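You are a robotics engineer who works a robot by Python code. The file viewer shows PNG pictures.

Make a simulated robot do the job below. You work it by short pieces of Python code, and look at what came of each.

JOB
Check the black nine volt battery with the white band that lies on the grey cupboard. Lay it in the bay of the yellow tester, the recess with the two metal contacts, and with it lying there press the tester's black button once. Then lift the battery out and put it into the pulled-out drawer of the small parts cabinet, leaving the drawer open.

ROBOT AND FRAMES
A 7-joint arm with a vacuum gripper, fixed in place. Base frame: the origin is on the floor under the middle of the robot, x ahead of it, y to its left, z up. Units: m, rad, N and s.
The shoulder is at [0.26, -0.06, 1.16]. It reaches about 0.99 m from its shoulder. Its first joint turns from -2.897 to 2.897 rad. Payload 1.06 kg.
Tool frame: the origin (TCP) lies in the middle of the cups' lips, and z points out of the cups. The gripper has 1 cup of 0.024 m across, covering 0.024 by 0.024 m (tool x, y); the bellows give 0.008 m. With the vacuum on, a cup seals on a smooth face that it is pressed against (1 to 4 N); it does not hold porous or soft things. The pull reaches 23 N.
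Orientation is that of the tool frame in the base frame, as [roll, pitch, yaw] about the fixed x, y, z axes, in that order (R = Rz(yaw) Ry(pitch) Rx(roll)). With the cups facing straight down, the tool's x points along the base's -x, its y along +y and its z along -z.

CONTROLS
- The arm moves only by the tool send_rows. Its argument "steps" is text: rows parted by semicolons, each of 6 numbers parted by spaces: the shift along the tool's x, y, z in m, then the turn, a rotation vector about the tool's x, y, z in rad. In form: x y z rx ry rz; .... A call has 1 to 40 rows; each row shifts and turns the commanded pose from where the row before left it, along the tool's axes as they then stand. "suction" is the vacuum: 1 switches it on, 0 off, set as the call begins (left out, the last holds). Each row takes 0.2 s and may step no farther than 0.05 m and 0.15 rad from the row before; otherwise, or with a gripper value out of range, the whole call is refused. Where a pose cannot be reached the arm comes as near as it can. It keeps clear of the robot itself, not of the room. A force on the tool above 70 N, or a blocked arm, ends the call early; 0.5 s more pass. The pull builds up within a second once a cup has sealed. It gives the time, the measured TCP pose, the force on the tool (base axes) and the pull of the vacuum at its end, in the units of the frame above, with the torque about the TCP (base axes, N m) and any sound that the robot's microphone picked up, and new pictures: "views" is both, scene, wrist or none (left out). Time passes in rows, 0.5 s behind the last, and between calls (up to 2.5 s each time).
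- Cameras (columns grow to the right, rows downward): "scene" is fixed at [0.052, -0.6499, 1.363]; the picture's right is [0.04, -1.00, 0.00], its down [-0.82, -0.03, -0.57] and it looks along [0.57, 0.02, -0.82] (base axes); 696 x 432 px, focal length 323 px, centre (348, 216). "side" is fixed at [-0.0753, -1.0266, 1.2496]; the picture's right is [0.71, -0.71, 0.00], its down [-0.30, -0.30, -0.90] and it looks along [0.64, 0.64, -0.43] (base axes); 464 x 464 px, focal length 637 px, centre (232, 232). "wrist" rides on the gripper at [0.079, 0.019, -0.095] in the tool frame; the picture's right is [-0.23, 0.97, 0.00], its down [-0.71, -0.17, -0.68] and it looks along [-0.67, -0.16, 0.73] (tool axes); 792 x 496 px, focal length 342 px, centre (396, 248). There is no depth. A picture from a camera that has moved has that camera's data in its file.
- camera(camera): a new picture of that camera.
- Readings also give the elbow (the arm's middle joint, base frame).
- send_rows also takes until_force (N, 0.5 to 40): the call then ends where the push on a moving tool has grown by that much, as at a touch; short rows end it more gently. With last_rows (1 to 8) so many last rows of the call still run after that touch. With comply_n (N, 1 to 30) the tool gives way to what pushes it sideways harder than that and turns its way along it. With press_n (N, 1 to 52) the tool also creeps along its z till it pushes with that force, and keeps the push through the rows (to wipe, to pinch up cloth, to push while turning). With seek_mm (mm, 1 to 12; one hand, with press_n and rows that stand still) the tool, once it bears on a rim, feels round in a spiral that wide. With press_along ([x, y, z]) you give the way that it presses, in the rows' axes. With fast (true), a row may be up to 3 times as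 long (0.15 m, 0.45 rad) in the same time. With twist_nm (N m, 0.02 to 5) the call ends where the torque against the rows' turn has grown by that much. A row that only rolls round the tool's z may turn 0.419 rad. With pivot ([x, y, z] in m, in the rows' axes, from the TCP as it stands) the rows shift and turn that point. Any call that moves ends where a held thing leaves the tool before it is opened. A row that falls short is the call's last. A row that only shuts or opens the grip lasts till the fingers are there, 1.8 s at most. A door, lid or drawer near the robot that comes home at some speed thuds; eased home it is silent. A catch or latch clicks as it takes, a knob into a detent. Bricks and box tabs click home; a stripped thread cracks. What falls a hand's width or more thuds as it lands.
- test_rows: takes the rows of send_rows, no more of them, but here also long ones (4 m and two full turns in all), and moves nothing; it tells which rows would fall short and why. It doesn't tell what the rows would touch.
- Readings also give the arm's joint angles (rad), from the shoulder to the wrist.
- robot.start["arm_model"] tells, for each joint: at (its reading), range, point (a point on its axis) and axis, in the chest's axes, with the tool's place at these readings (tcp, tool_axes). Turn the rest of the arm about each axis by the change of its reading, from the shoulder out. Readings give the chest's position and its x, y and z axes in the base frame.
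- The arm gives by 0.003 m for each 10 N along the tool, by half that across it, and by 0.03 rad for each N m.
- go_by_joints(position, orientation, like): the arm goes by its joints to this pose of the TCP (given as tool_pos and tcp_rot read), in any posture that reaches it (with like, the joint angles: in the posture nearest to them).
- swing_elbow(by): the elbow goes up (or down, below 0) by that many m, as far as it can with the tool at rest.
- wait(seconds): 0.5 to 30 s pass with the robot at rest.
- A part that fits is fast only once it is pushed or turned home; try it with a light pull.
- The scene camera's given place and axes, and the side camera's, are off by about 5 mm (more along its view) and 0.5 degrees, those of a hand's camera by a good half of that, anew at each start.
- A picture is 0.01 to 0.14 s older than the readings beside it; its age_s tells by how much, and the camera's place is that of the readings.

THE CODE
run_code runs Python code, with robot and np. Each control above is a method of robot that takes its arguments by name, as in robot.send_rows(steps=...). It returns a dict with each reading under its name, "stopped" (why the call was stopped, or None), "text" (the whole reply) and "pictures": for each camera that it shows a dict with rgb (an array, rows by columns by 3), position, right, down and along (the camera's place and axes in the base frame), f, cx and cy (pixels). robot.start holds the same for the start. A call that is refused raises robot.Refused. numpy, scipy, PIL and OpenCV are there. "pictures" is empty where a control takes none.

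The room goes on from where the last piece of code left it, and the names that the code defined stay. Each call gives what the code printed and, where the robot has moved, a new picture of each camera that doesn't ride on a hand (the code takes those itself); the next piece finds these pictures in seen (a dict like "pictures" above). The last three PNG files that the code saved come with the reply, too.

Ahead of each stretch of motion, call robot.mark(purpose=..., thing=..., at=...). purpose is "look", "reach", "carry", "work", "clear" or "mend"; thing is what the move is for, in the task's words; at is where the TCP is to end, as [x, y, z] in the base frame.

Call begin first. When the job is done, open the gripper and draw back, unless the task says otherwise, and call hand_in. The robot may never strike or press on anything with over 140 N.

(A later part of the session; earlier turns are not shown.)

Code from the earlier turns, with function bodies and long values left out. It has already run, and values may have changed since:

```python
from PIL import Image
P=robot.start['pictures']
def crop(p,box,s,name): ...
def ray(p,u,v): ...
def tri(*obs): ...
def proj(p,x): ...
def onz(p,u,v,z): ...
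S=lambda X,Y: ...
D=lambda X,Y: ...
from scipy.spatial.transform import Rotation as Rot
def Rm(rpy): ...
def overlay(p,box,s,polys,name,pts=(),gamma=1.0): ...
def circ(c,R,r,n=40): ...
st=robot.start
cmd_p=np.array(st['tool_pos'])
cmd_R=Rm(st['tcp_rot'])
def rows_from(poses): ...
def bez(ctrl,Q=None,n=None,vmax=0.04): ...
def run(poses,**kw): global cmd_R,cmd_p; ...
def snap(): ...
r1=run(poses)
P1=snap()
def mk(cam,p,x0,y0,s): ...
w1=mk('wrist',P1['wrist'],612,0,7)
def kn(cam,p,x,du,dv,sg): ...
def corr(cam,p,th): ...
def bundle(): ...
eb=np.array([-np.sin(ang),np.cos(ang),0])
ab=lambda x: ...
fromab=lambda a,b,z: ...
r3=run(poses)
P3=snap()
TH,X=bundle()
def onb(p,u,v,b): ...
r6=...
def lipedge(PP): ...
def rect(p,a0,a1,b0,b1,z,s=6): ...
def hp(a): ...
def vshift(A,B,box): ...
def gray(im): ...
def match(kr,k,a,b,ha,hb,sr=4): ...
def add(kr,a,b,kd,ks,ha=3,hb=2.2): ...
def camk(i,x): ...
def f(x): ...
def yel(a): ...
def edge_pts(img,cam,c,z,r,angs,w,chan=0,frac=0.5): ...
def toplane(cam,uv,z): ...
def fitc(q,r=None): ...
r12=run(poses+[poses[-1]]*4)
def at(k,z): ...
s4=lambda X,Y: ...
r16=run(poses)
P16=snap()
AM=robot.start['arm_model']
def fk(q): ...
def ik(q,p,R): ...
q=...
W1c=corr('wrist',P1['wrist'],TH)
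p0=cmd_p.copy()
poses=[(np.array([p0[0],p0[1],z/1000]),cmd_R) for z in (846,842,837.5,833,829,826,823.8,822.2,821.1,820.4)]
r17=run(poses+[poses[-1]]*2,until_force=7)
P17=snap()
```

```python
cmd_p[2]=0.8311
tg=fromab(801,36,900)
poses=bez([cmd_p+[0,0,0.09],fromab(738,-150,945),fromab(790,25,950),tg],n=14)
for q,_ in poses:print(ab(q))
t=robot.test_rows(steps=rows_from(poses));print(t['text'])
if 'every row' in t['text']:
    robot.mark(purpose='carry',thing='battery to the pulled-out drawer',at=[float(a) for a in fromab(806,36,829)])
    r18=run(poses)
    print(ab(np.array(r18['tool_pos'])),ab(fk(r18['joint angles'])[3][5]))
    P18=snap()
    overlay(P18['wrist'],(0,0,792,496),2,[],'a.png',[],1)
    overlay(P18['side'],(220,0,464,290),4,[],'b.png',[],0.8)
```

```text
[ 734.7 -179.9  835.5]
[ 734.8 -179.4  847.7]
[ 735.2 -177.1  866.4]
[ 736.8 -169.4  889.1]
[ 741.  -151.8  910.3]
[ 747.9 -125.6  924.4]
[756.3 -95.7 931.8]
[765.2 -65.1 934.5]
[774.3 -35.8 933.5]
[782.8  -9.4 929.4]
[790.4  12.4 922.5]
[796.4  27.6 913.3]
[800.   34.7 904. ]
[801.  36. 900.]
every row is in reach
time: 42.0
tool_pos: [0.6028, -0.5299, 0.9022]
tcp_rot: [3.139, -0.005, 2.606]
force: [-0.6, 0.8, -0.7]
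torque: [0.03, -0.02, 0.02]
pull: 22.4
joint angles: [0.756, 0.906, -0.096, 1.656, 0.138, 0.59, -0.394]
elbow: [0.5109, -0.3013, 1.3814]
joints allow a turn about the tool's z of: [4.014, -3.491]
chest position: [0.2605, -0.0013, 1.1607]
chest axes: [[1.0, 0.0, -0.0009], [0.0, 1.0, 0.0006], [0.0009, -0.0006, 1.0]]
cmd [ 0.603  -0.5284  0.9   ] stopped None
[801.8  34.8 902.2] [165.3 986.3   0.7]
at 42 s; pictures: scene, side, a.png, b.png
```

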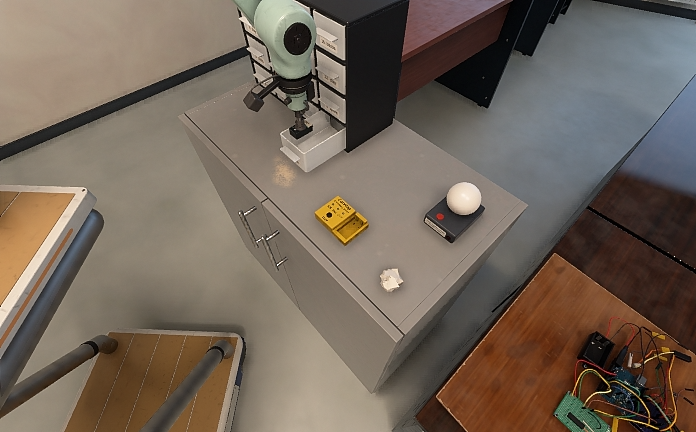

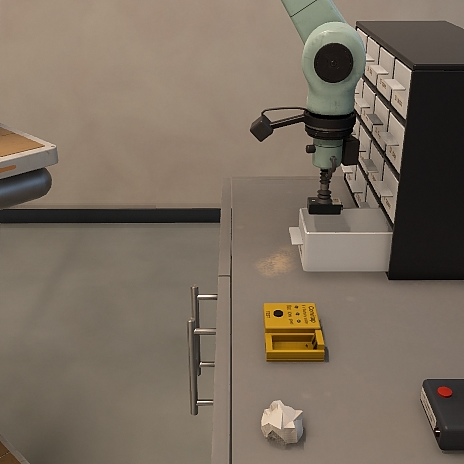

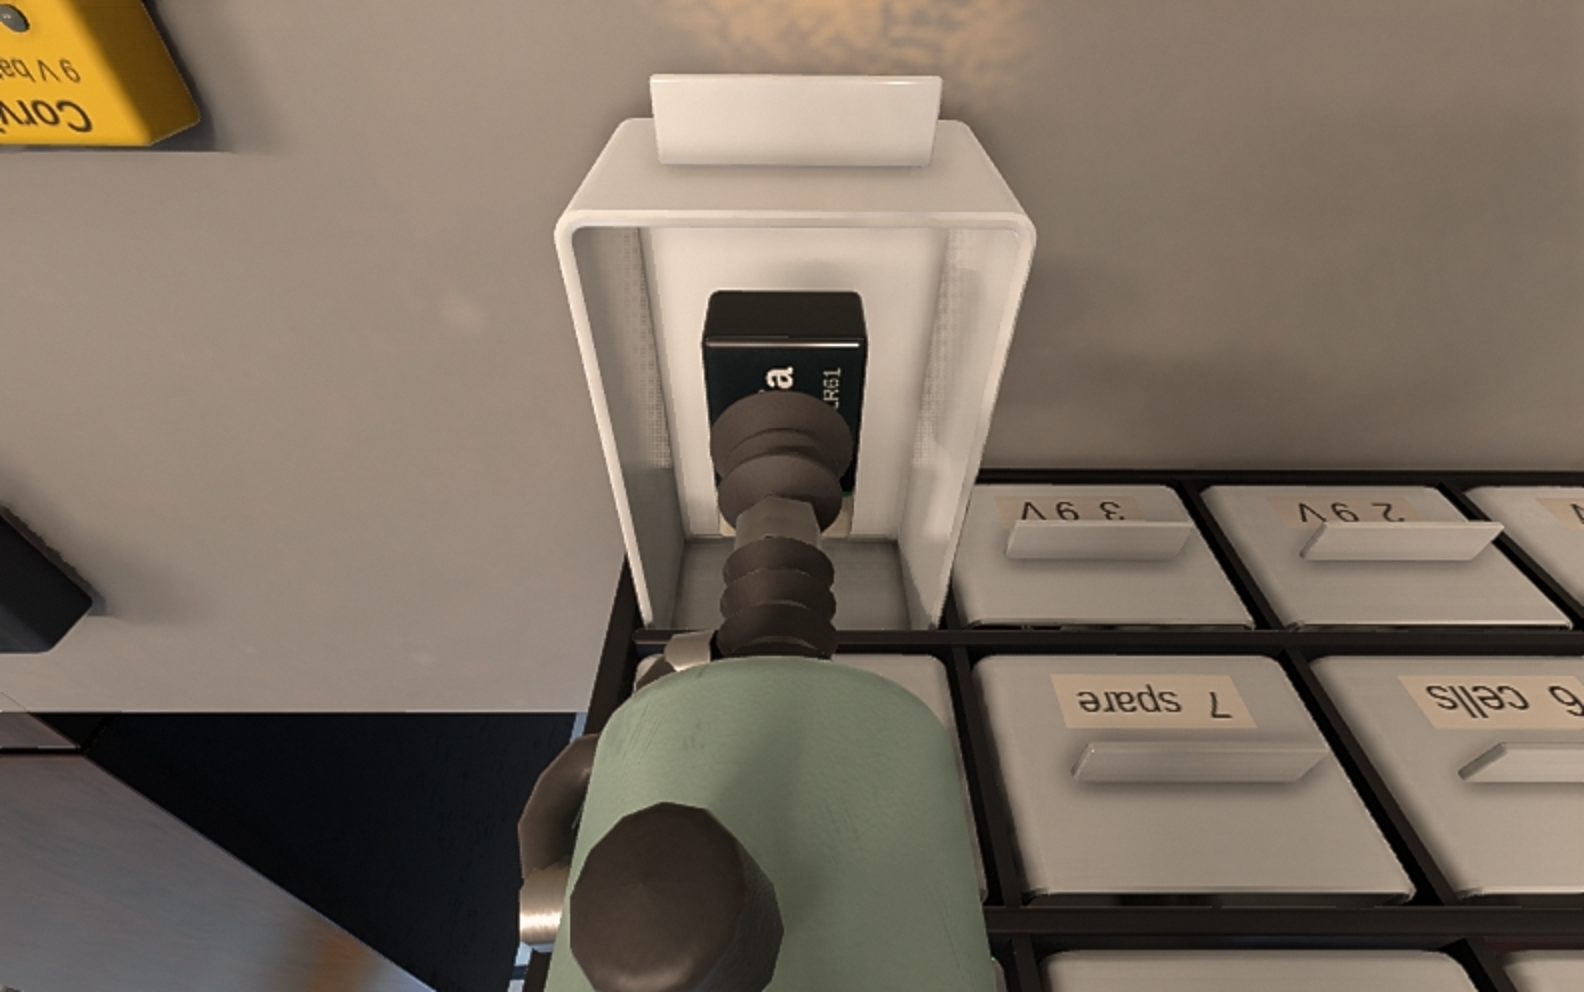

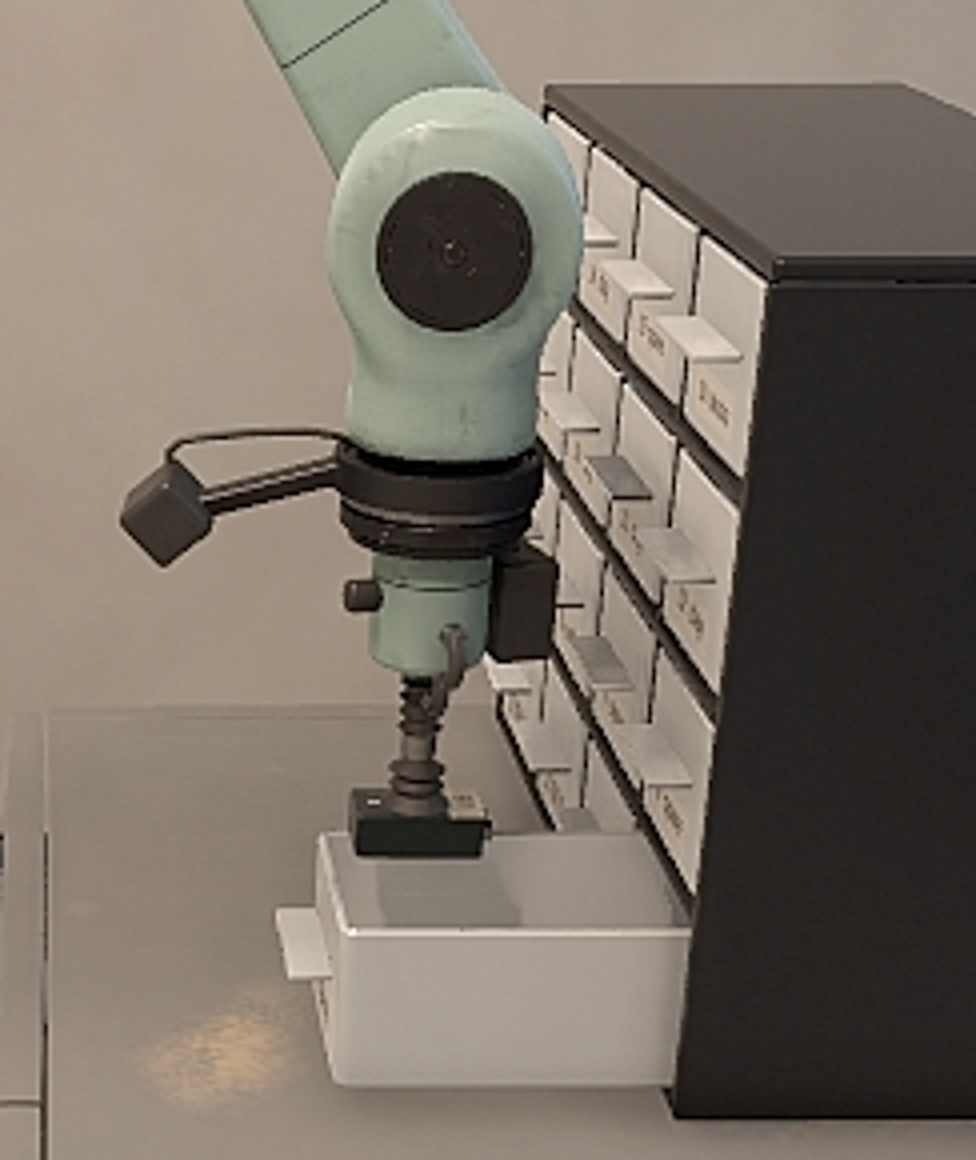

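```python
p0=cmd_p.copy();g=fromab(808.5,37,828)
zs=list(np.arange(896.5,838,-4.8))+[835,832.3,830.5,829.2,828,826.8,825.6,824.4,823.2,822]
poses=[]
for i,z in enumerate(zs):
    k=min(1,(i+1)/4);q=p0*(1-k)+g*k;q[2]=z/1000;poses.append((q,cmd_R))
robot.mark(purpose='carry',thing='battery into the pulled-out drawer',at=[float(a) for a in g])
r19=run(poses,until_force=3)
print(ab(np.array(r19['tool_pos'])))
P19=snap()
overlay(P19['wrist'],(0,0,792,496),2,[],'a.png',[],1)
overlay(P19['side'],(220,0,464,290),4,[],'b.png',[],0.8)
```

```text
time: 46.9
tool_pos: [0.6082, -0.5332, 0.8291]
tcp_rot: [3.139, -0.003, 2.606]
force: [0.0, -0.6, 0.5]
torque: [-0.01, 0.03, 0.0]
pull: 22.6
joint angles: [0.77, 1.056, -0.077, 1.585, 0.138, 0.51, -0.391]
elbow: [0.5276, -0.3268, 1.3274]
joints allow a turn about the tool's z of: [4.014, -3.665]
chest position: [0.2605, -0.0013, 1.1607]
chest axes: [[1.0, 0.0, -0.0008], [0.0, 1.0, 0.0006], [0.0008, -0.0006, 1.0]]
stopped in row 22: the force on the tool changed by as much as was asked; the commanded pose now lies on the row's line, as far along as the tool got
cmd [ 0.6092 -0.5329  0.822 ] stopped stopped in row 22: the force on the tool changed by as much as was asked; the commanded pose now lies on the row's line, as far along as the tool got
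[808.   36.1 829.1]
at 47 s; pictures: scene, side, a.png, b.png
```

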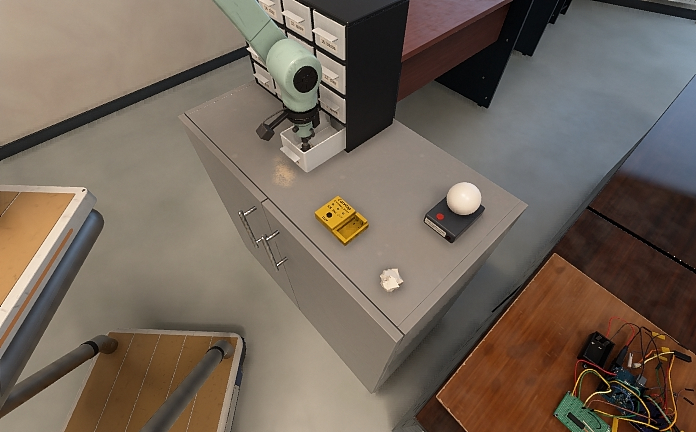

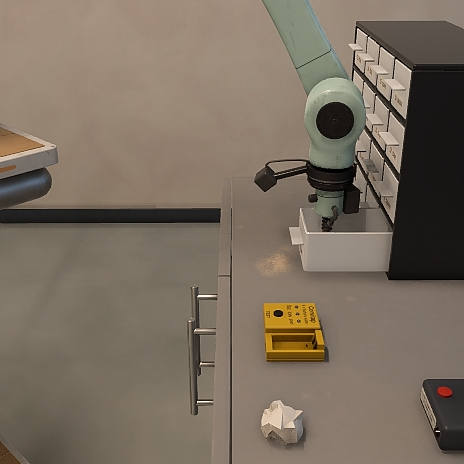

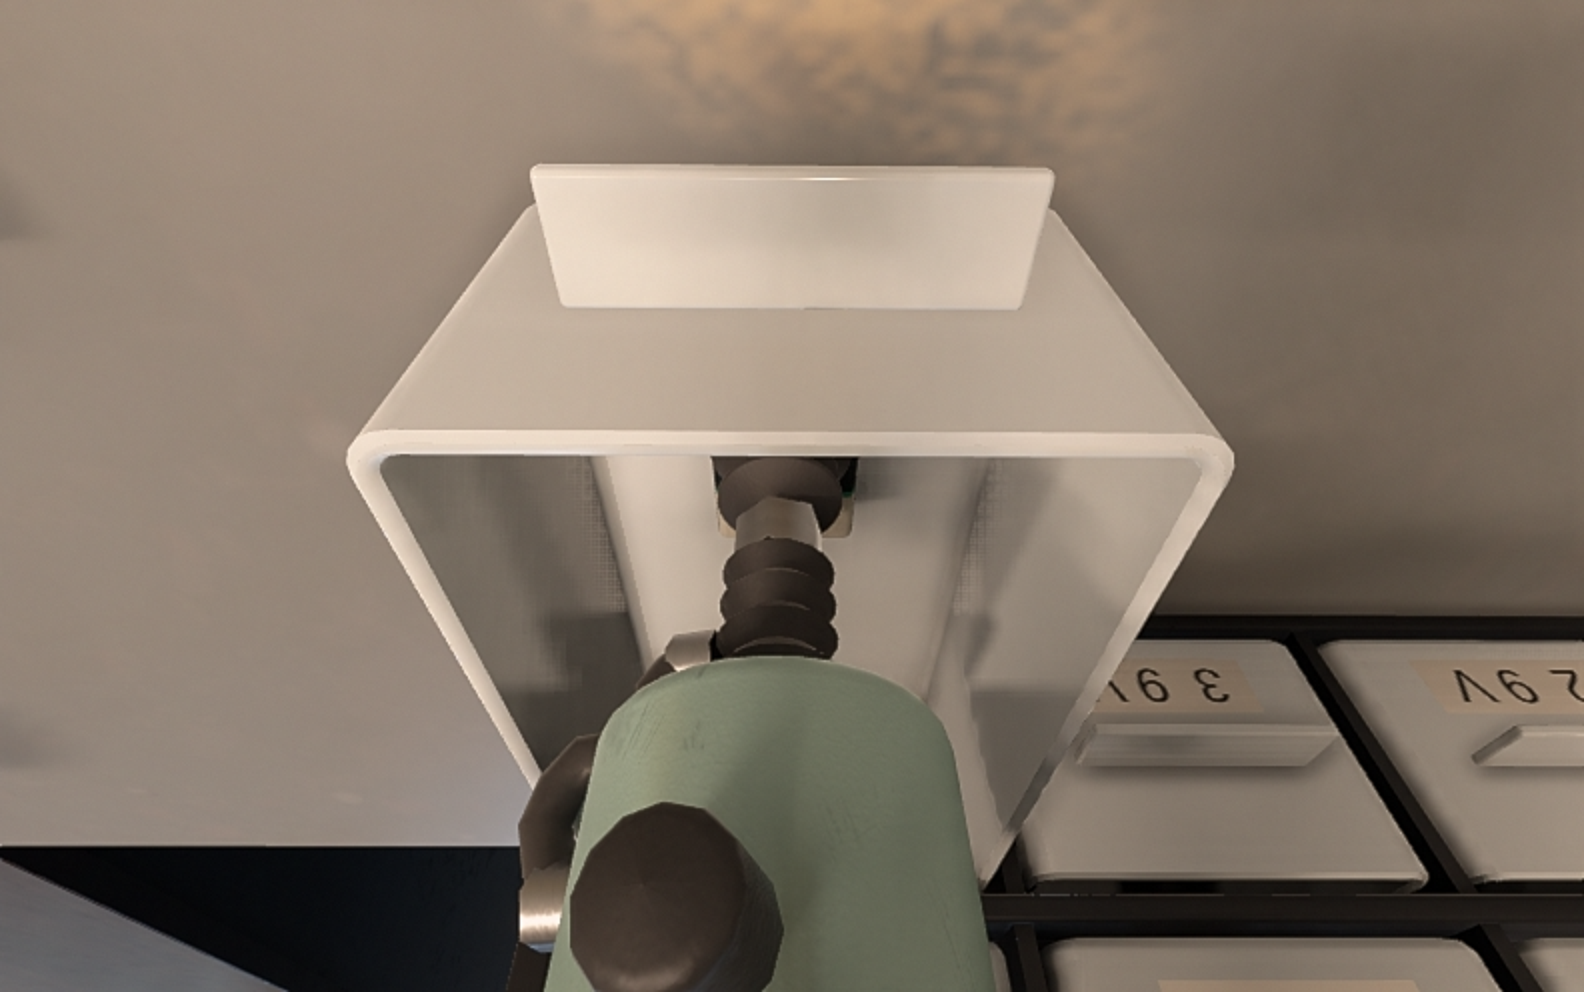

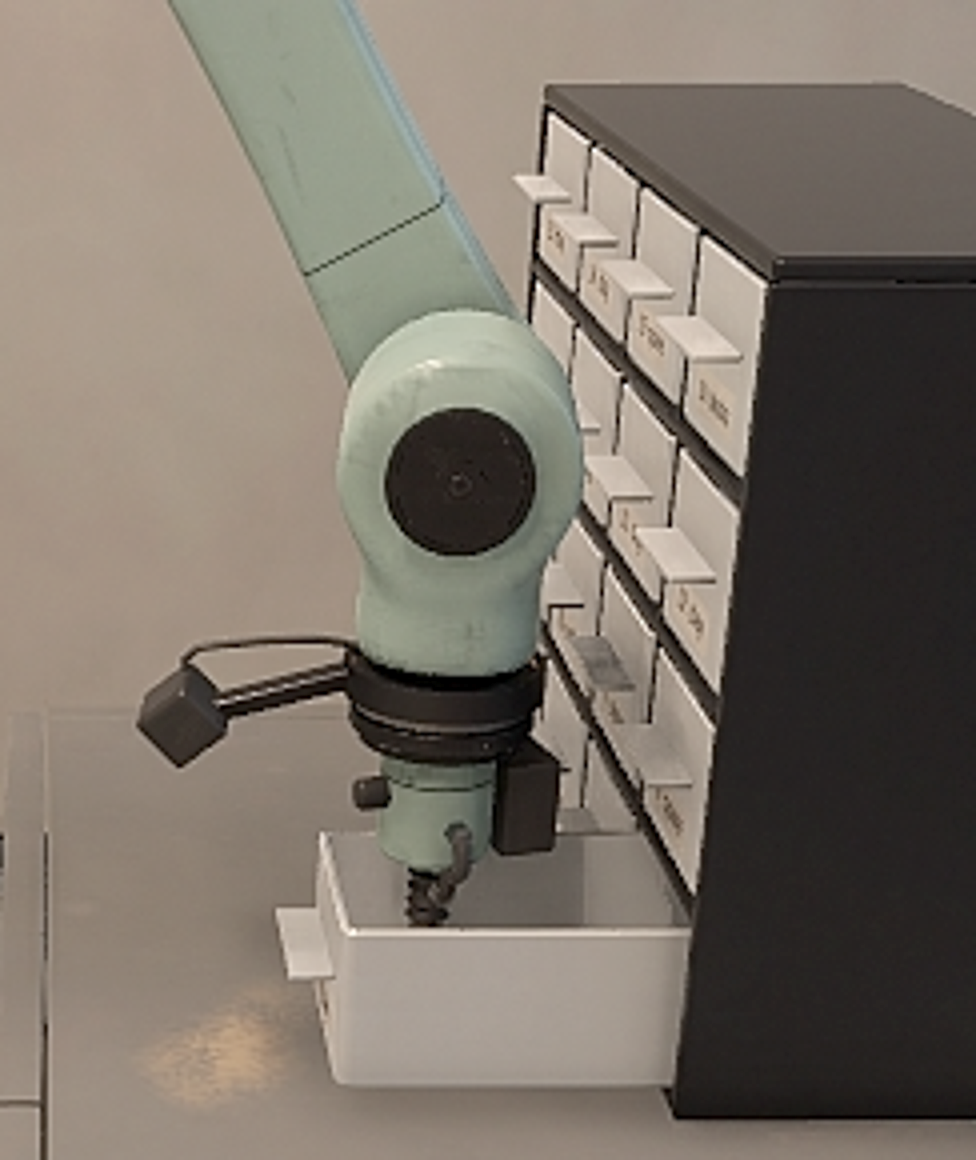

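```python
cmd_p[2]=0.8277
tg=fromab(762,37,1010)
robot.mark(purpose='clear',thing='battery in the drawer',at=[float(a) for a in tg])
poses=[(cmd_p.copy(),cmd_R)]*3+bez([cmd_p+[0,0,0.07],cmd_p+[0,0,0.12],tg],n=9)
r20=run(poses,suction=0)
P20=snap()
overlay(P20['wrist'],(0,0,792,496),2,[],'a.png',[],1)
A=np.hstack([P['scene']['rgb'][0:310,230:520],P20['scene']['rgb'][0:310,230:520]])
Image.fromarray(A).resize((A.shape[1]*3,A.shape[0]*3),Image.BICUBIC).save('b.png')
```

```text
time: 50.2
tool_pos: [0.5759, -0.5018, 1.0098]
tcp_rot: [3.139, -0.005, 2.606]
force: [-0.7, -0.2, 0.4]
torque: [-0.01, -0.01, -0.02]
pull: 0.1
joint angles: [0.728, 0.649, -0.131, 1.805, 0.124, 0.7, -0.393]
elbow: [0.4665, -0.2516, 1.4633]
joints allow a turn about the tool's z of: [4.189, -3.665]
chest position: [0.2607, -0.0018, 1.1606]
chest axes: [[1.0, 0.0, -0.0011], [0.0, 1.0, 0.001], [0.0011, -0.001, 1.0]]
cmd [ 0.5756 -0.5007  1.01  ] stopped None
at 50 s; pictures: scene, side, a.png, b.png
```

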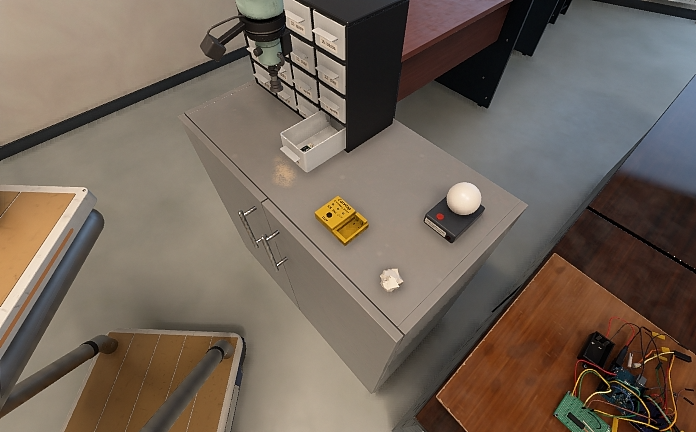

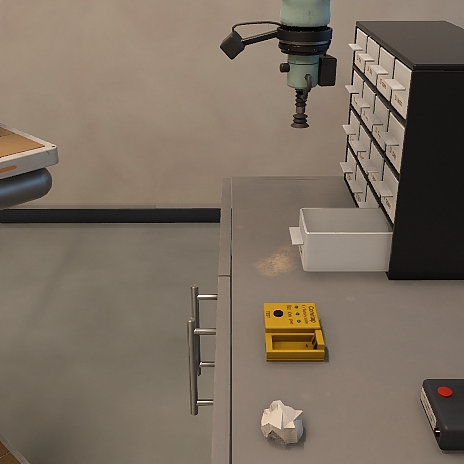

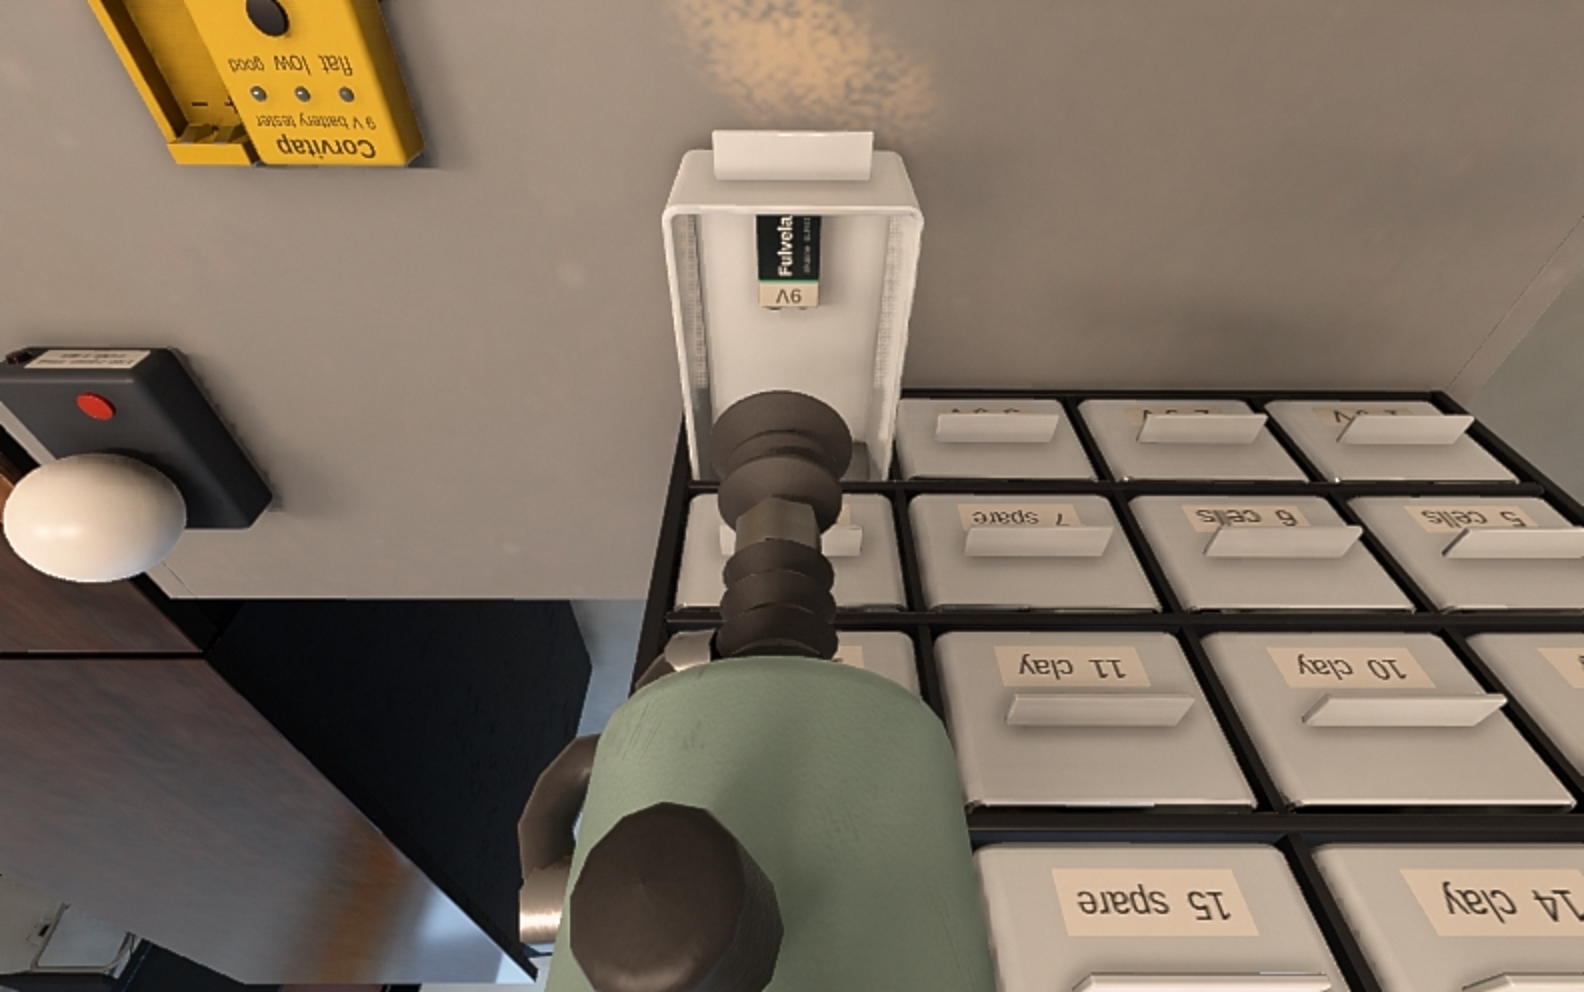

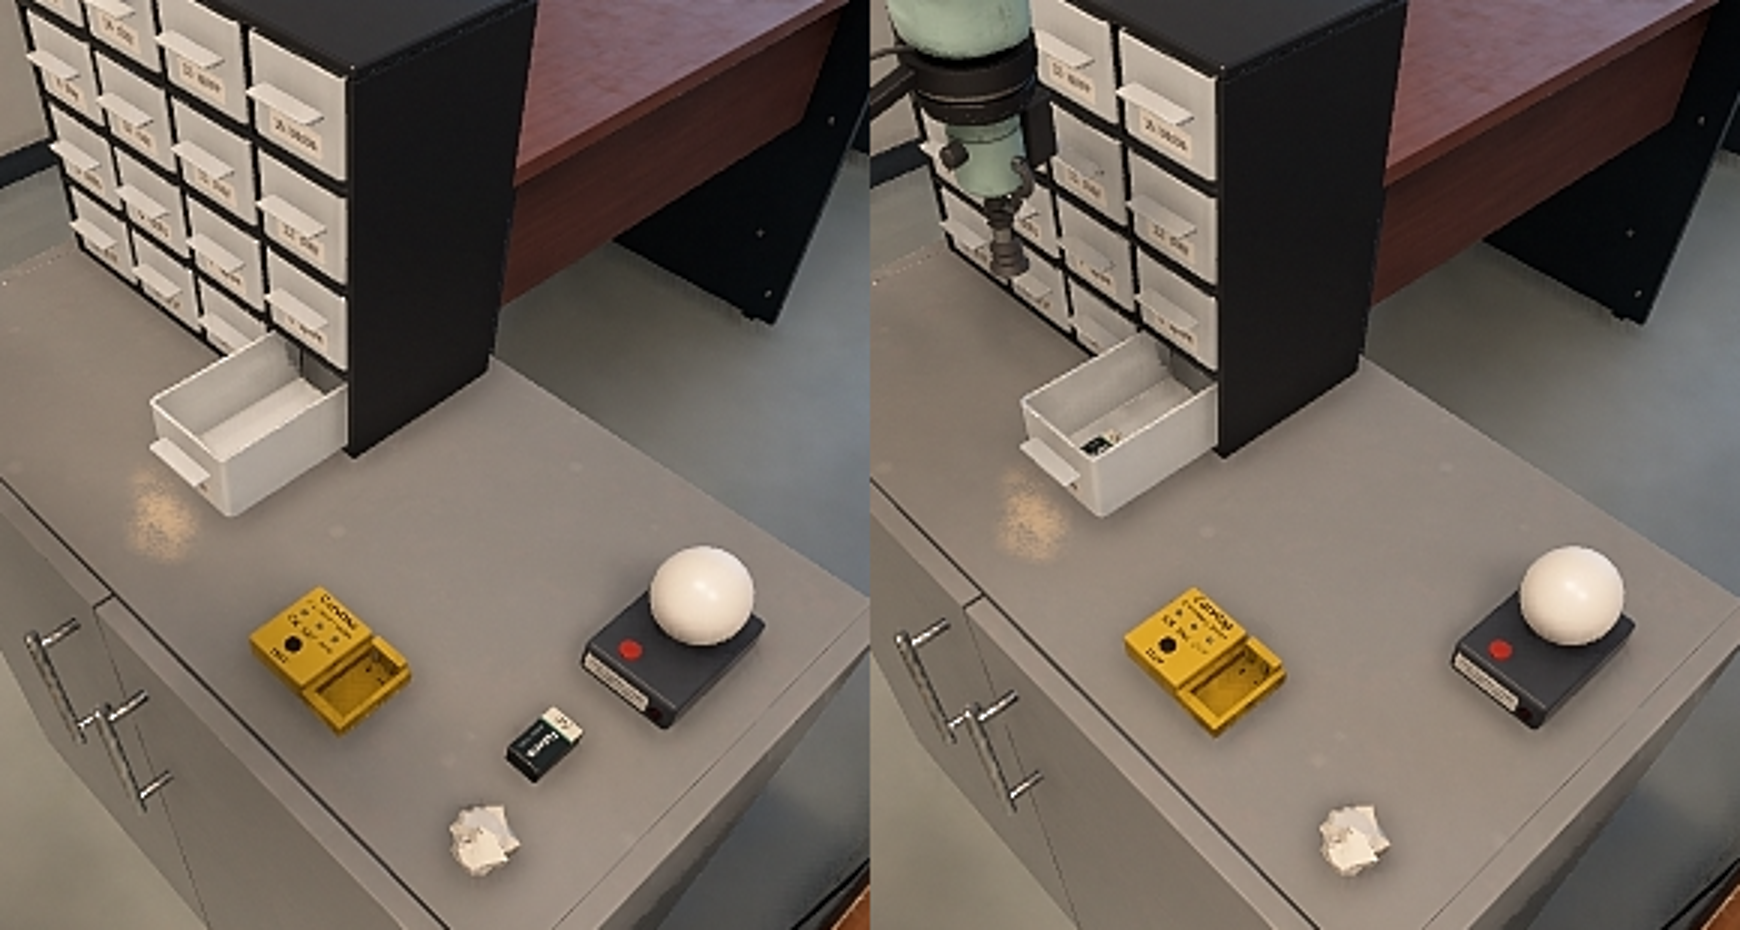

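Request:
hand_in()

```text
Handed in.
```

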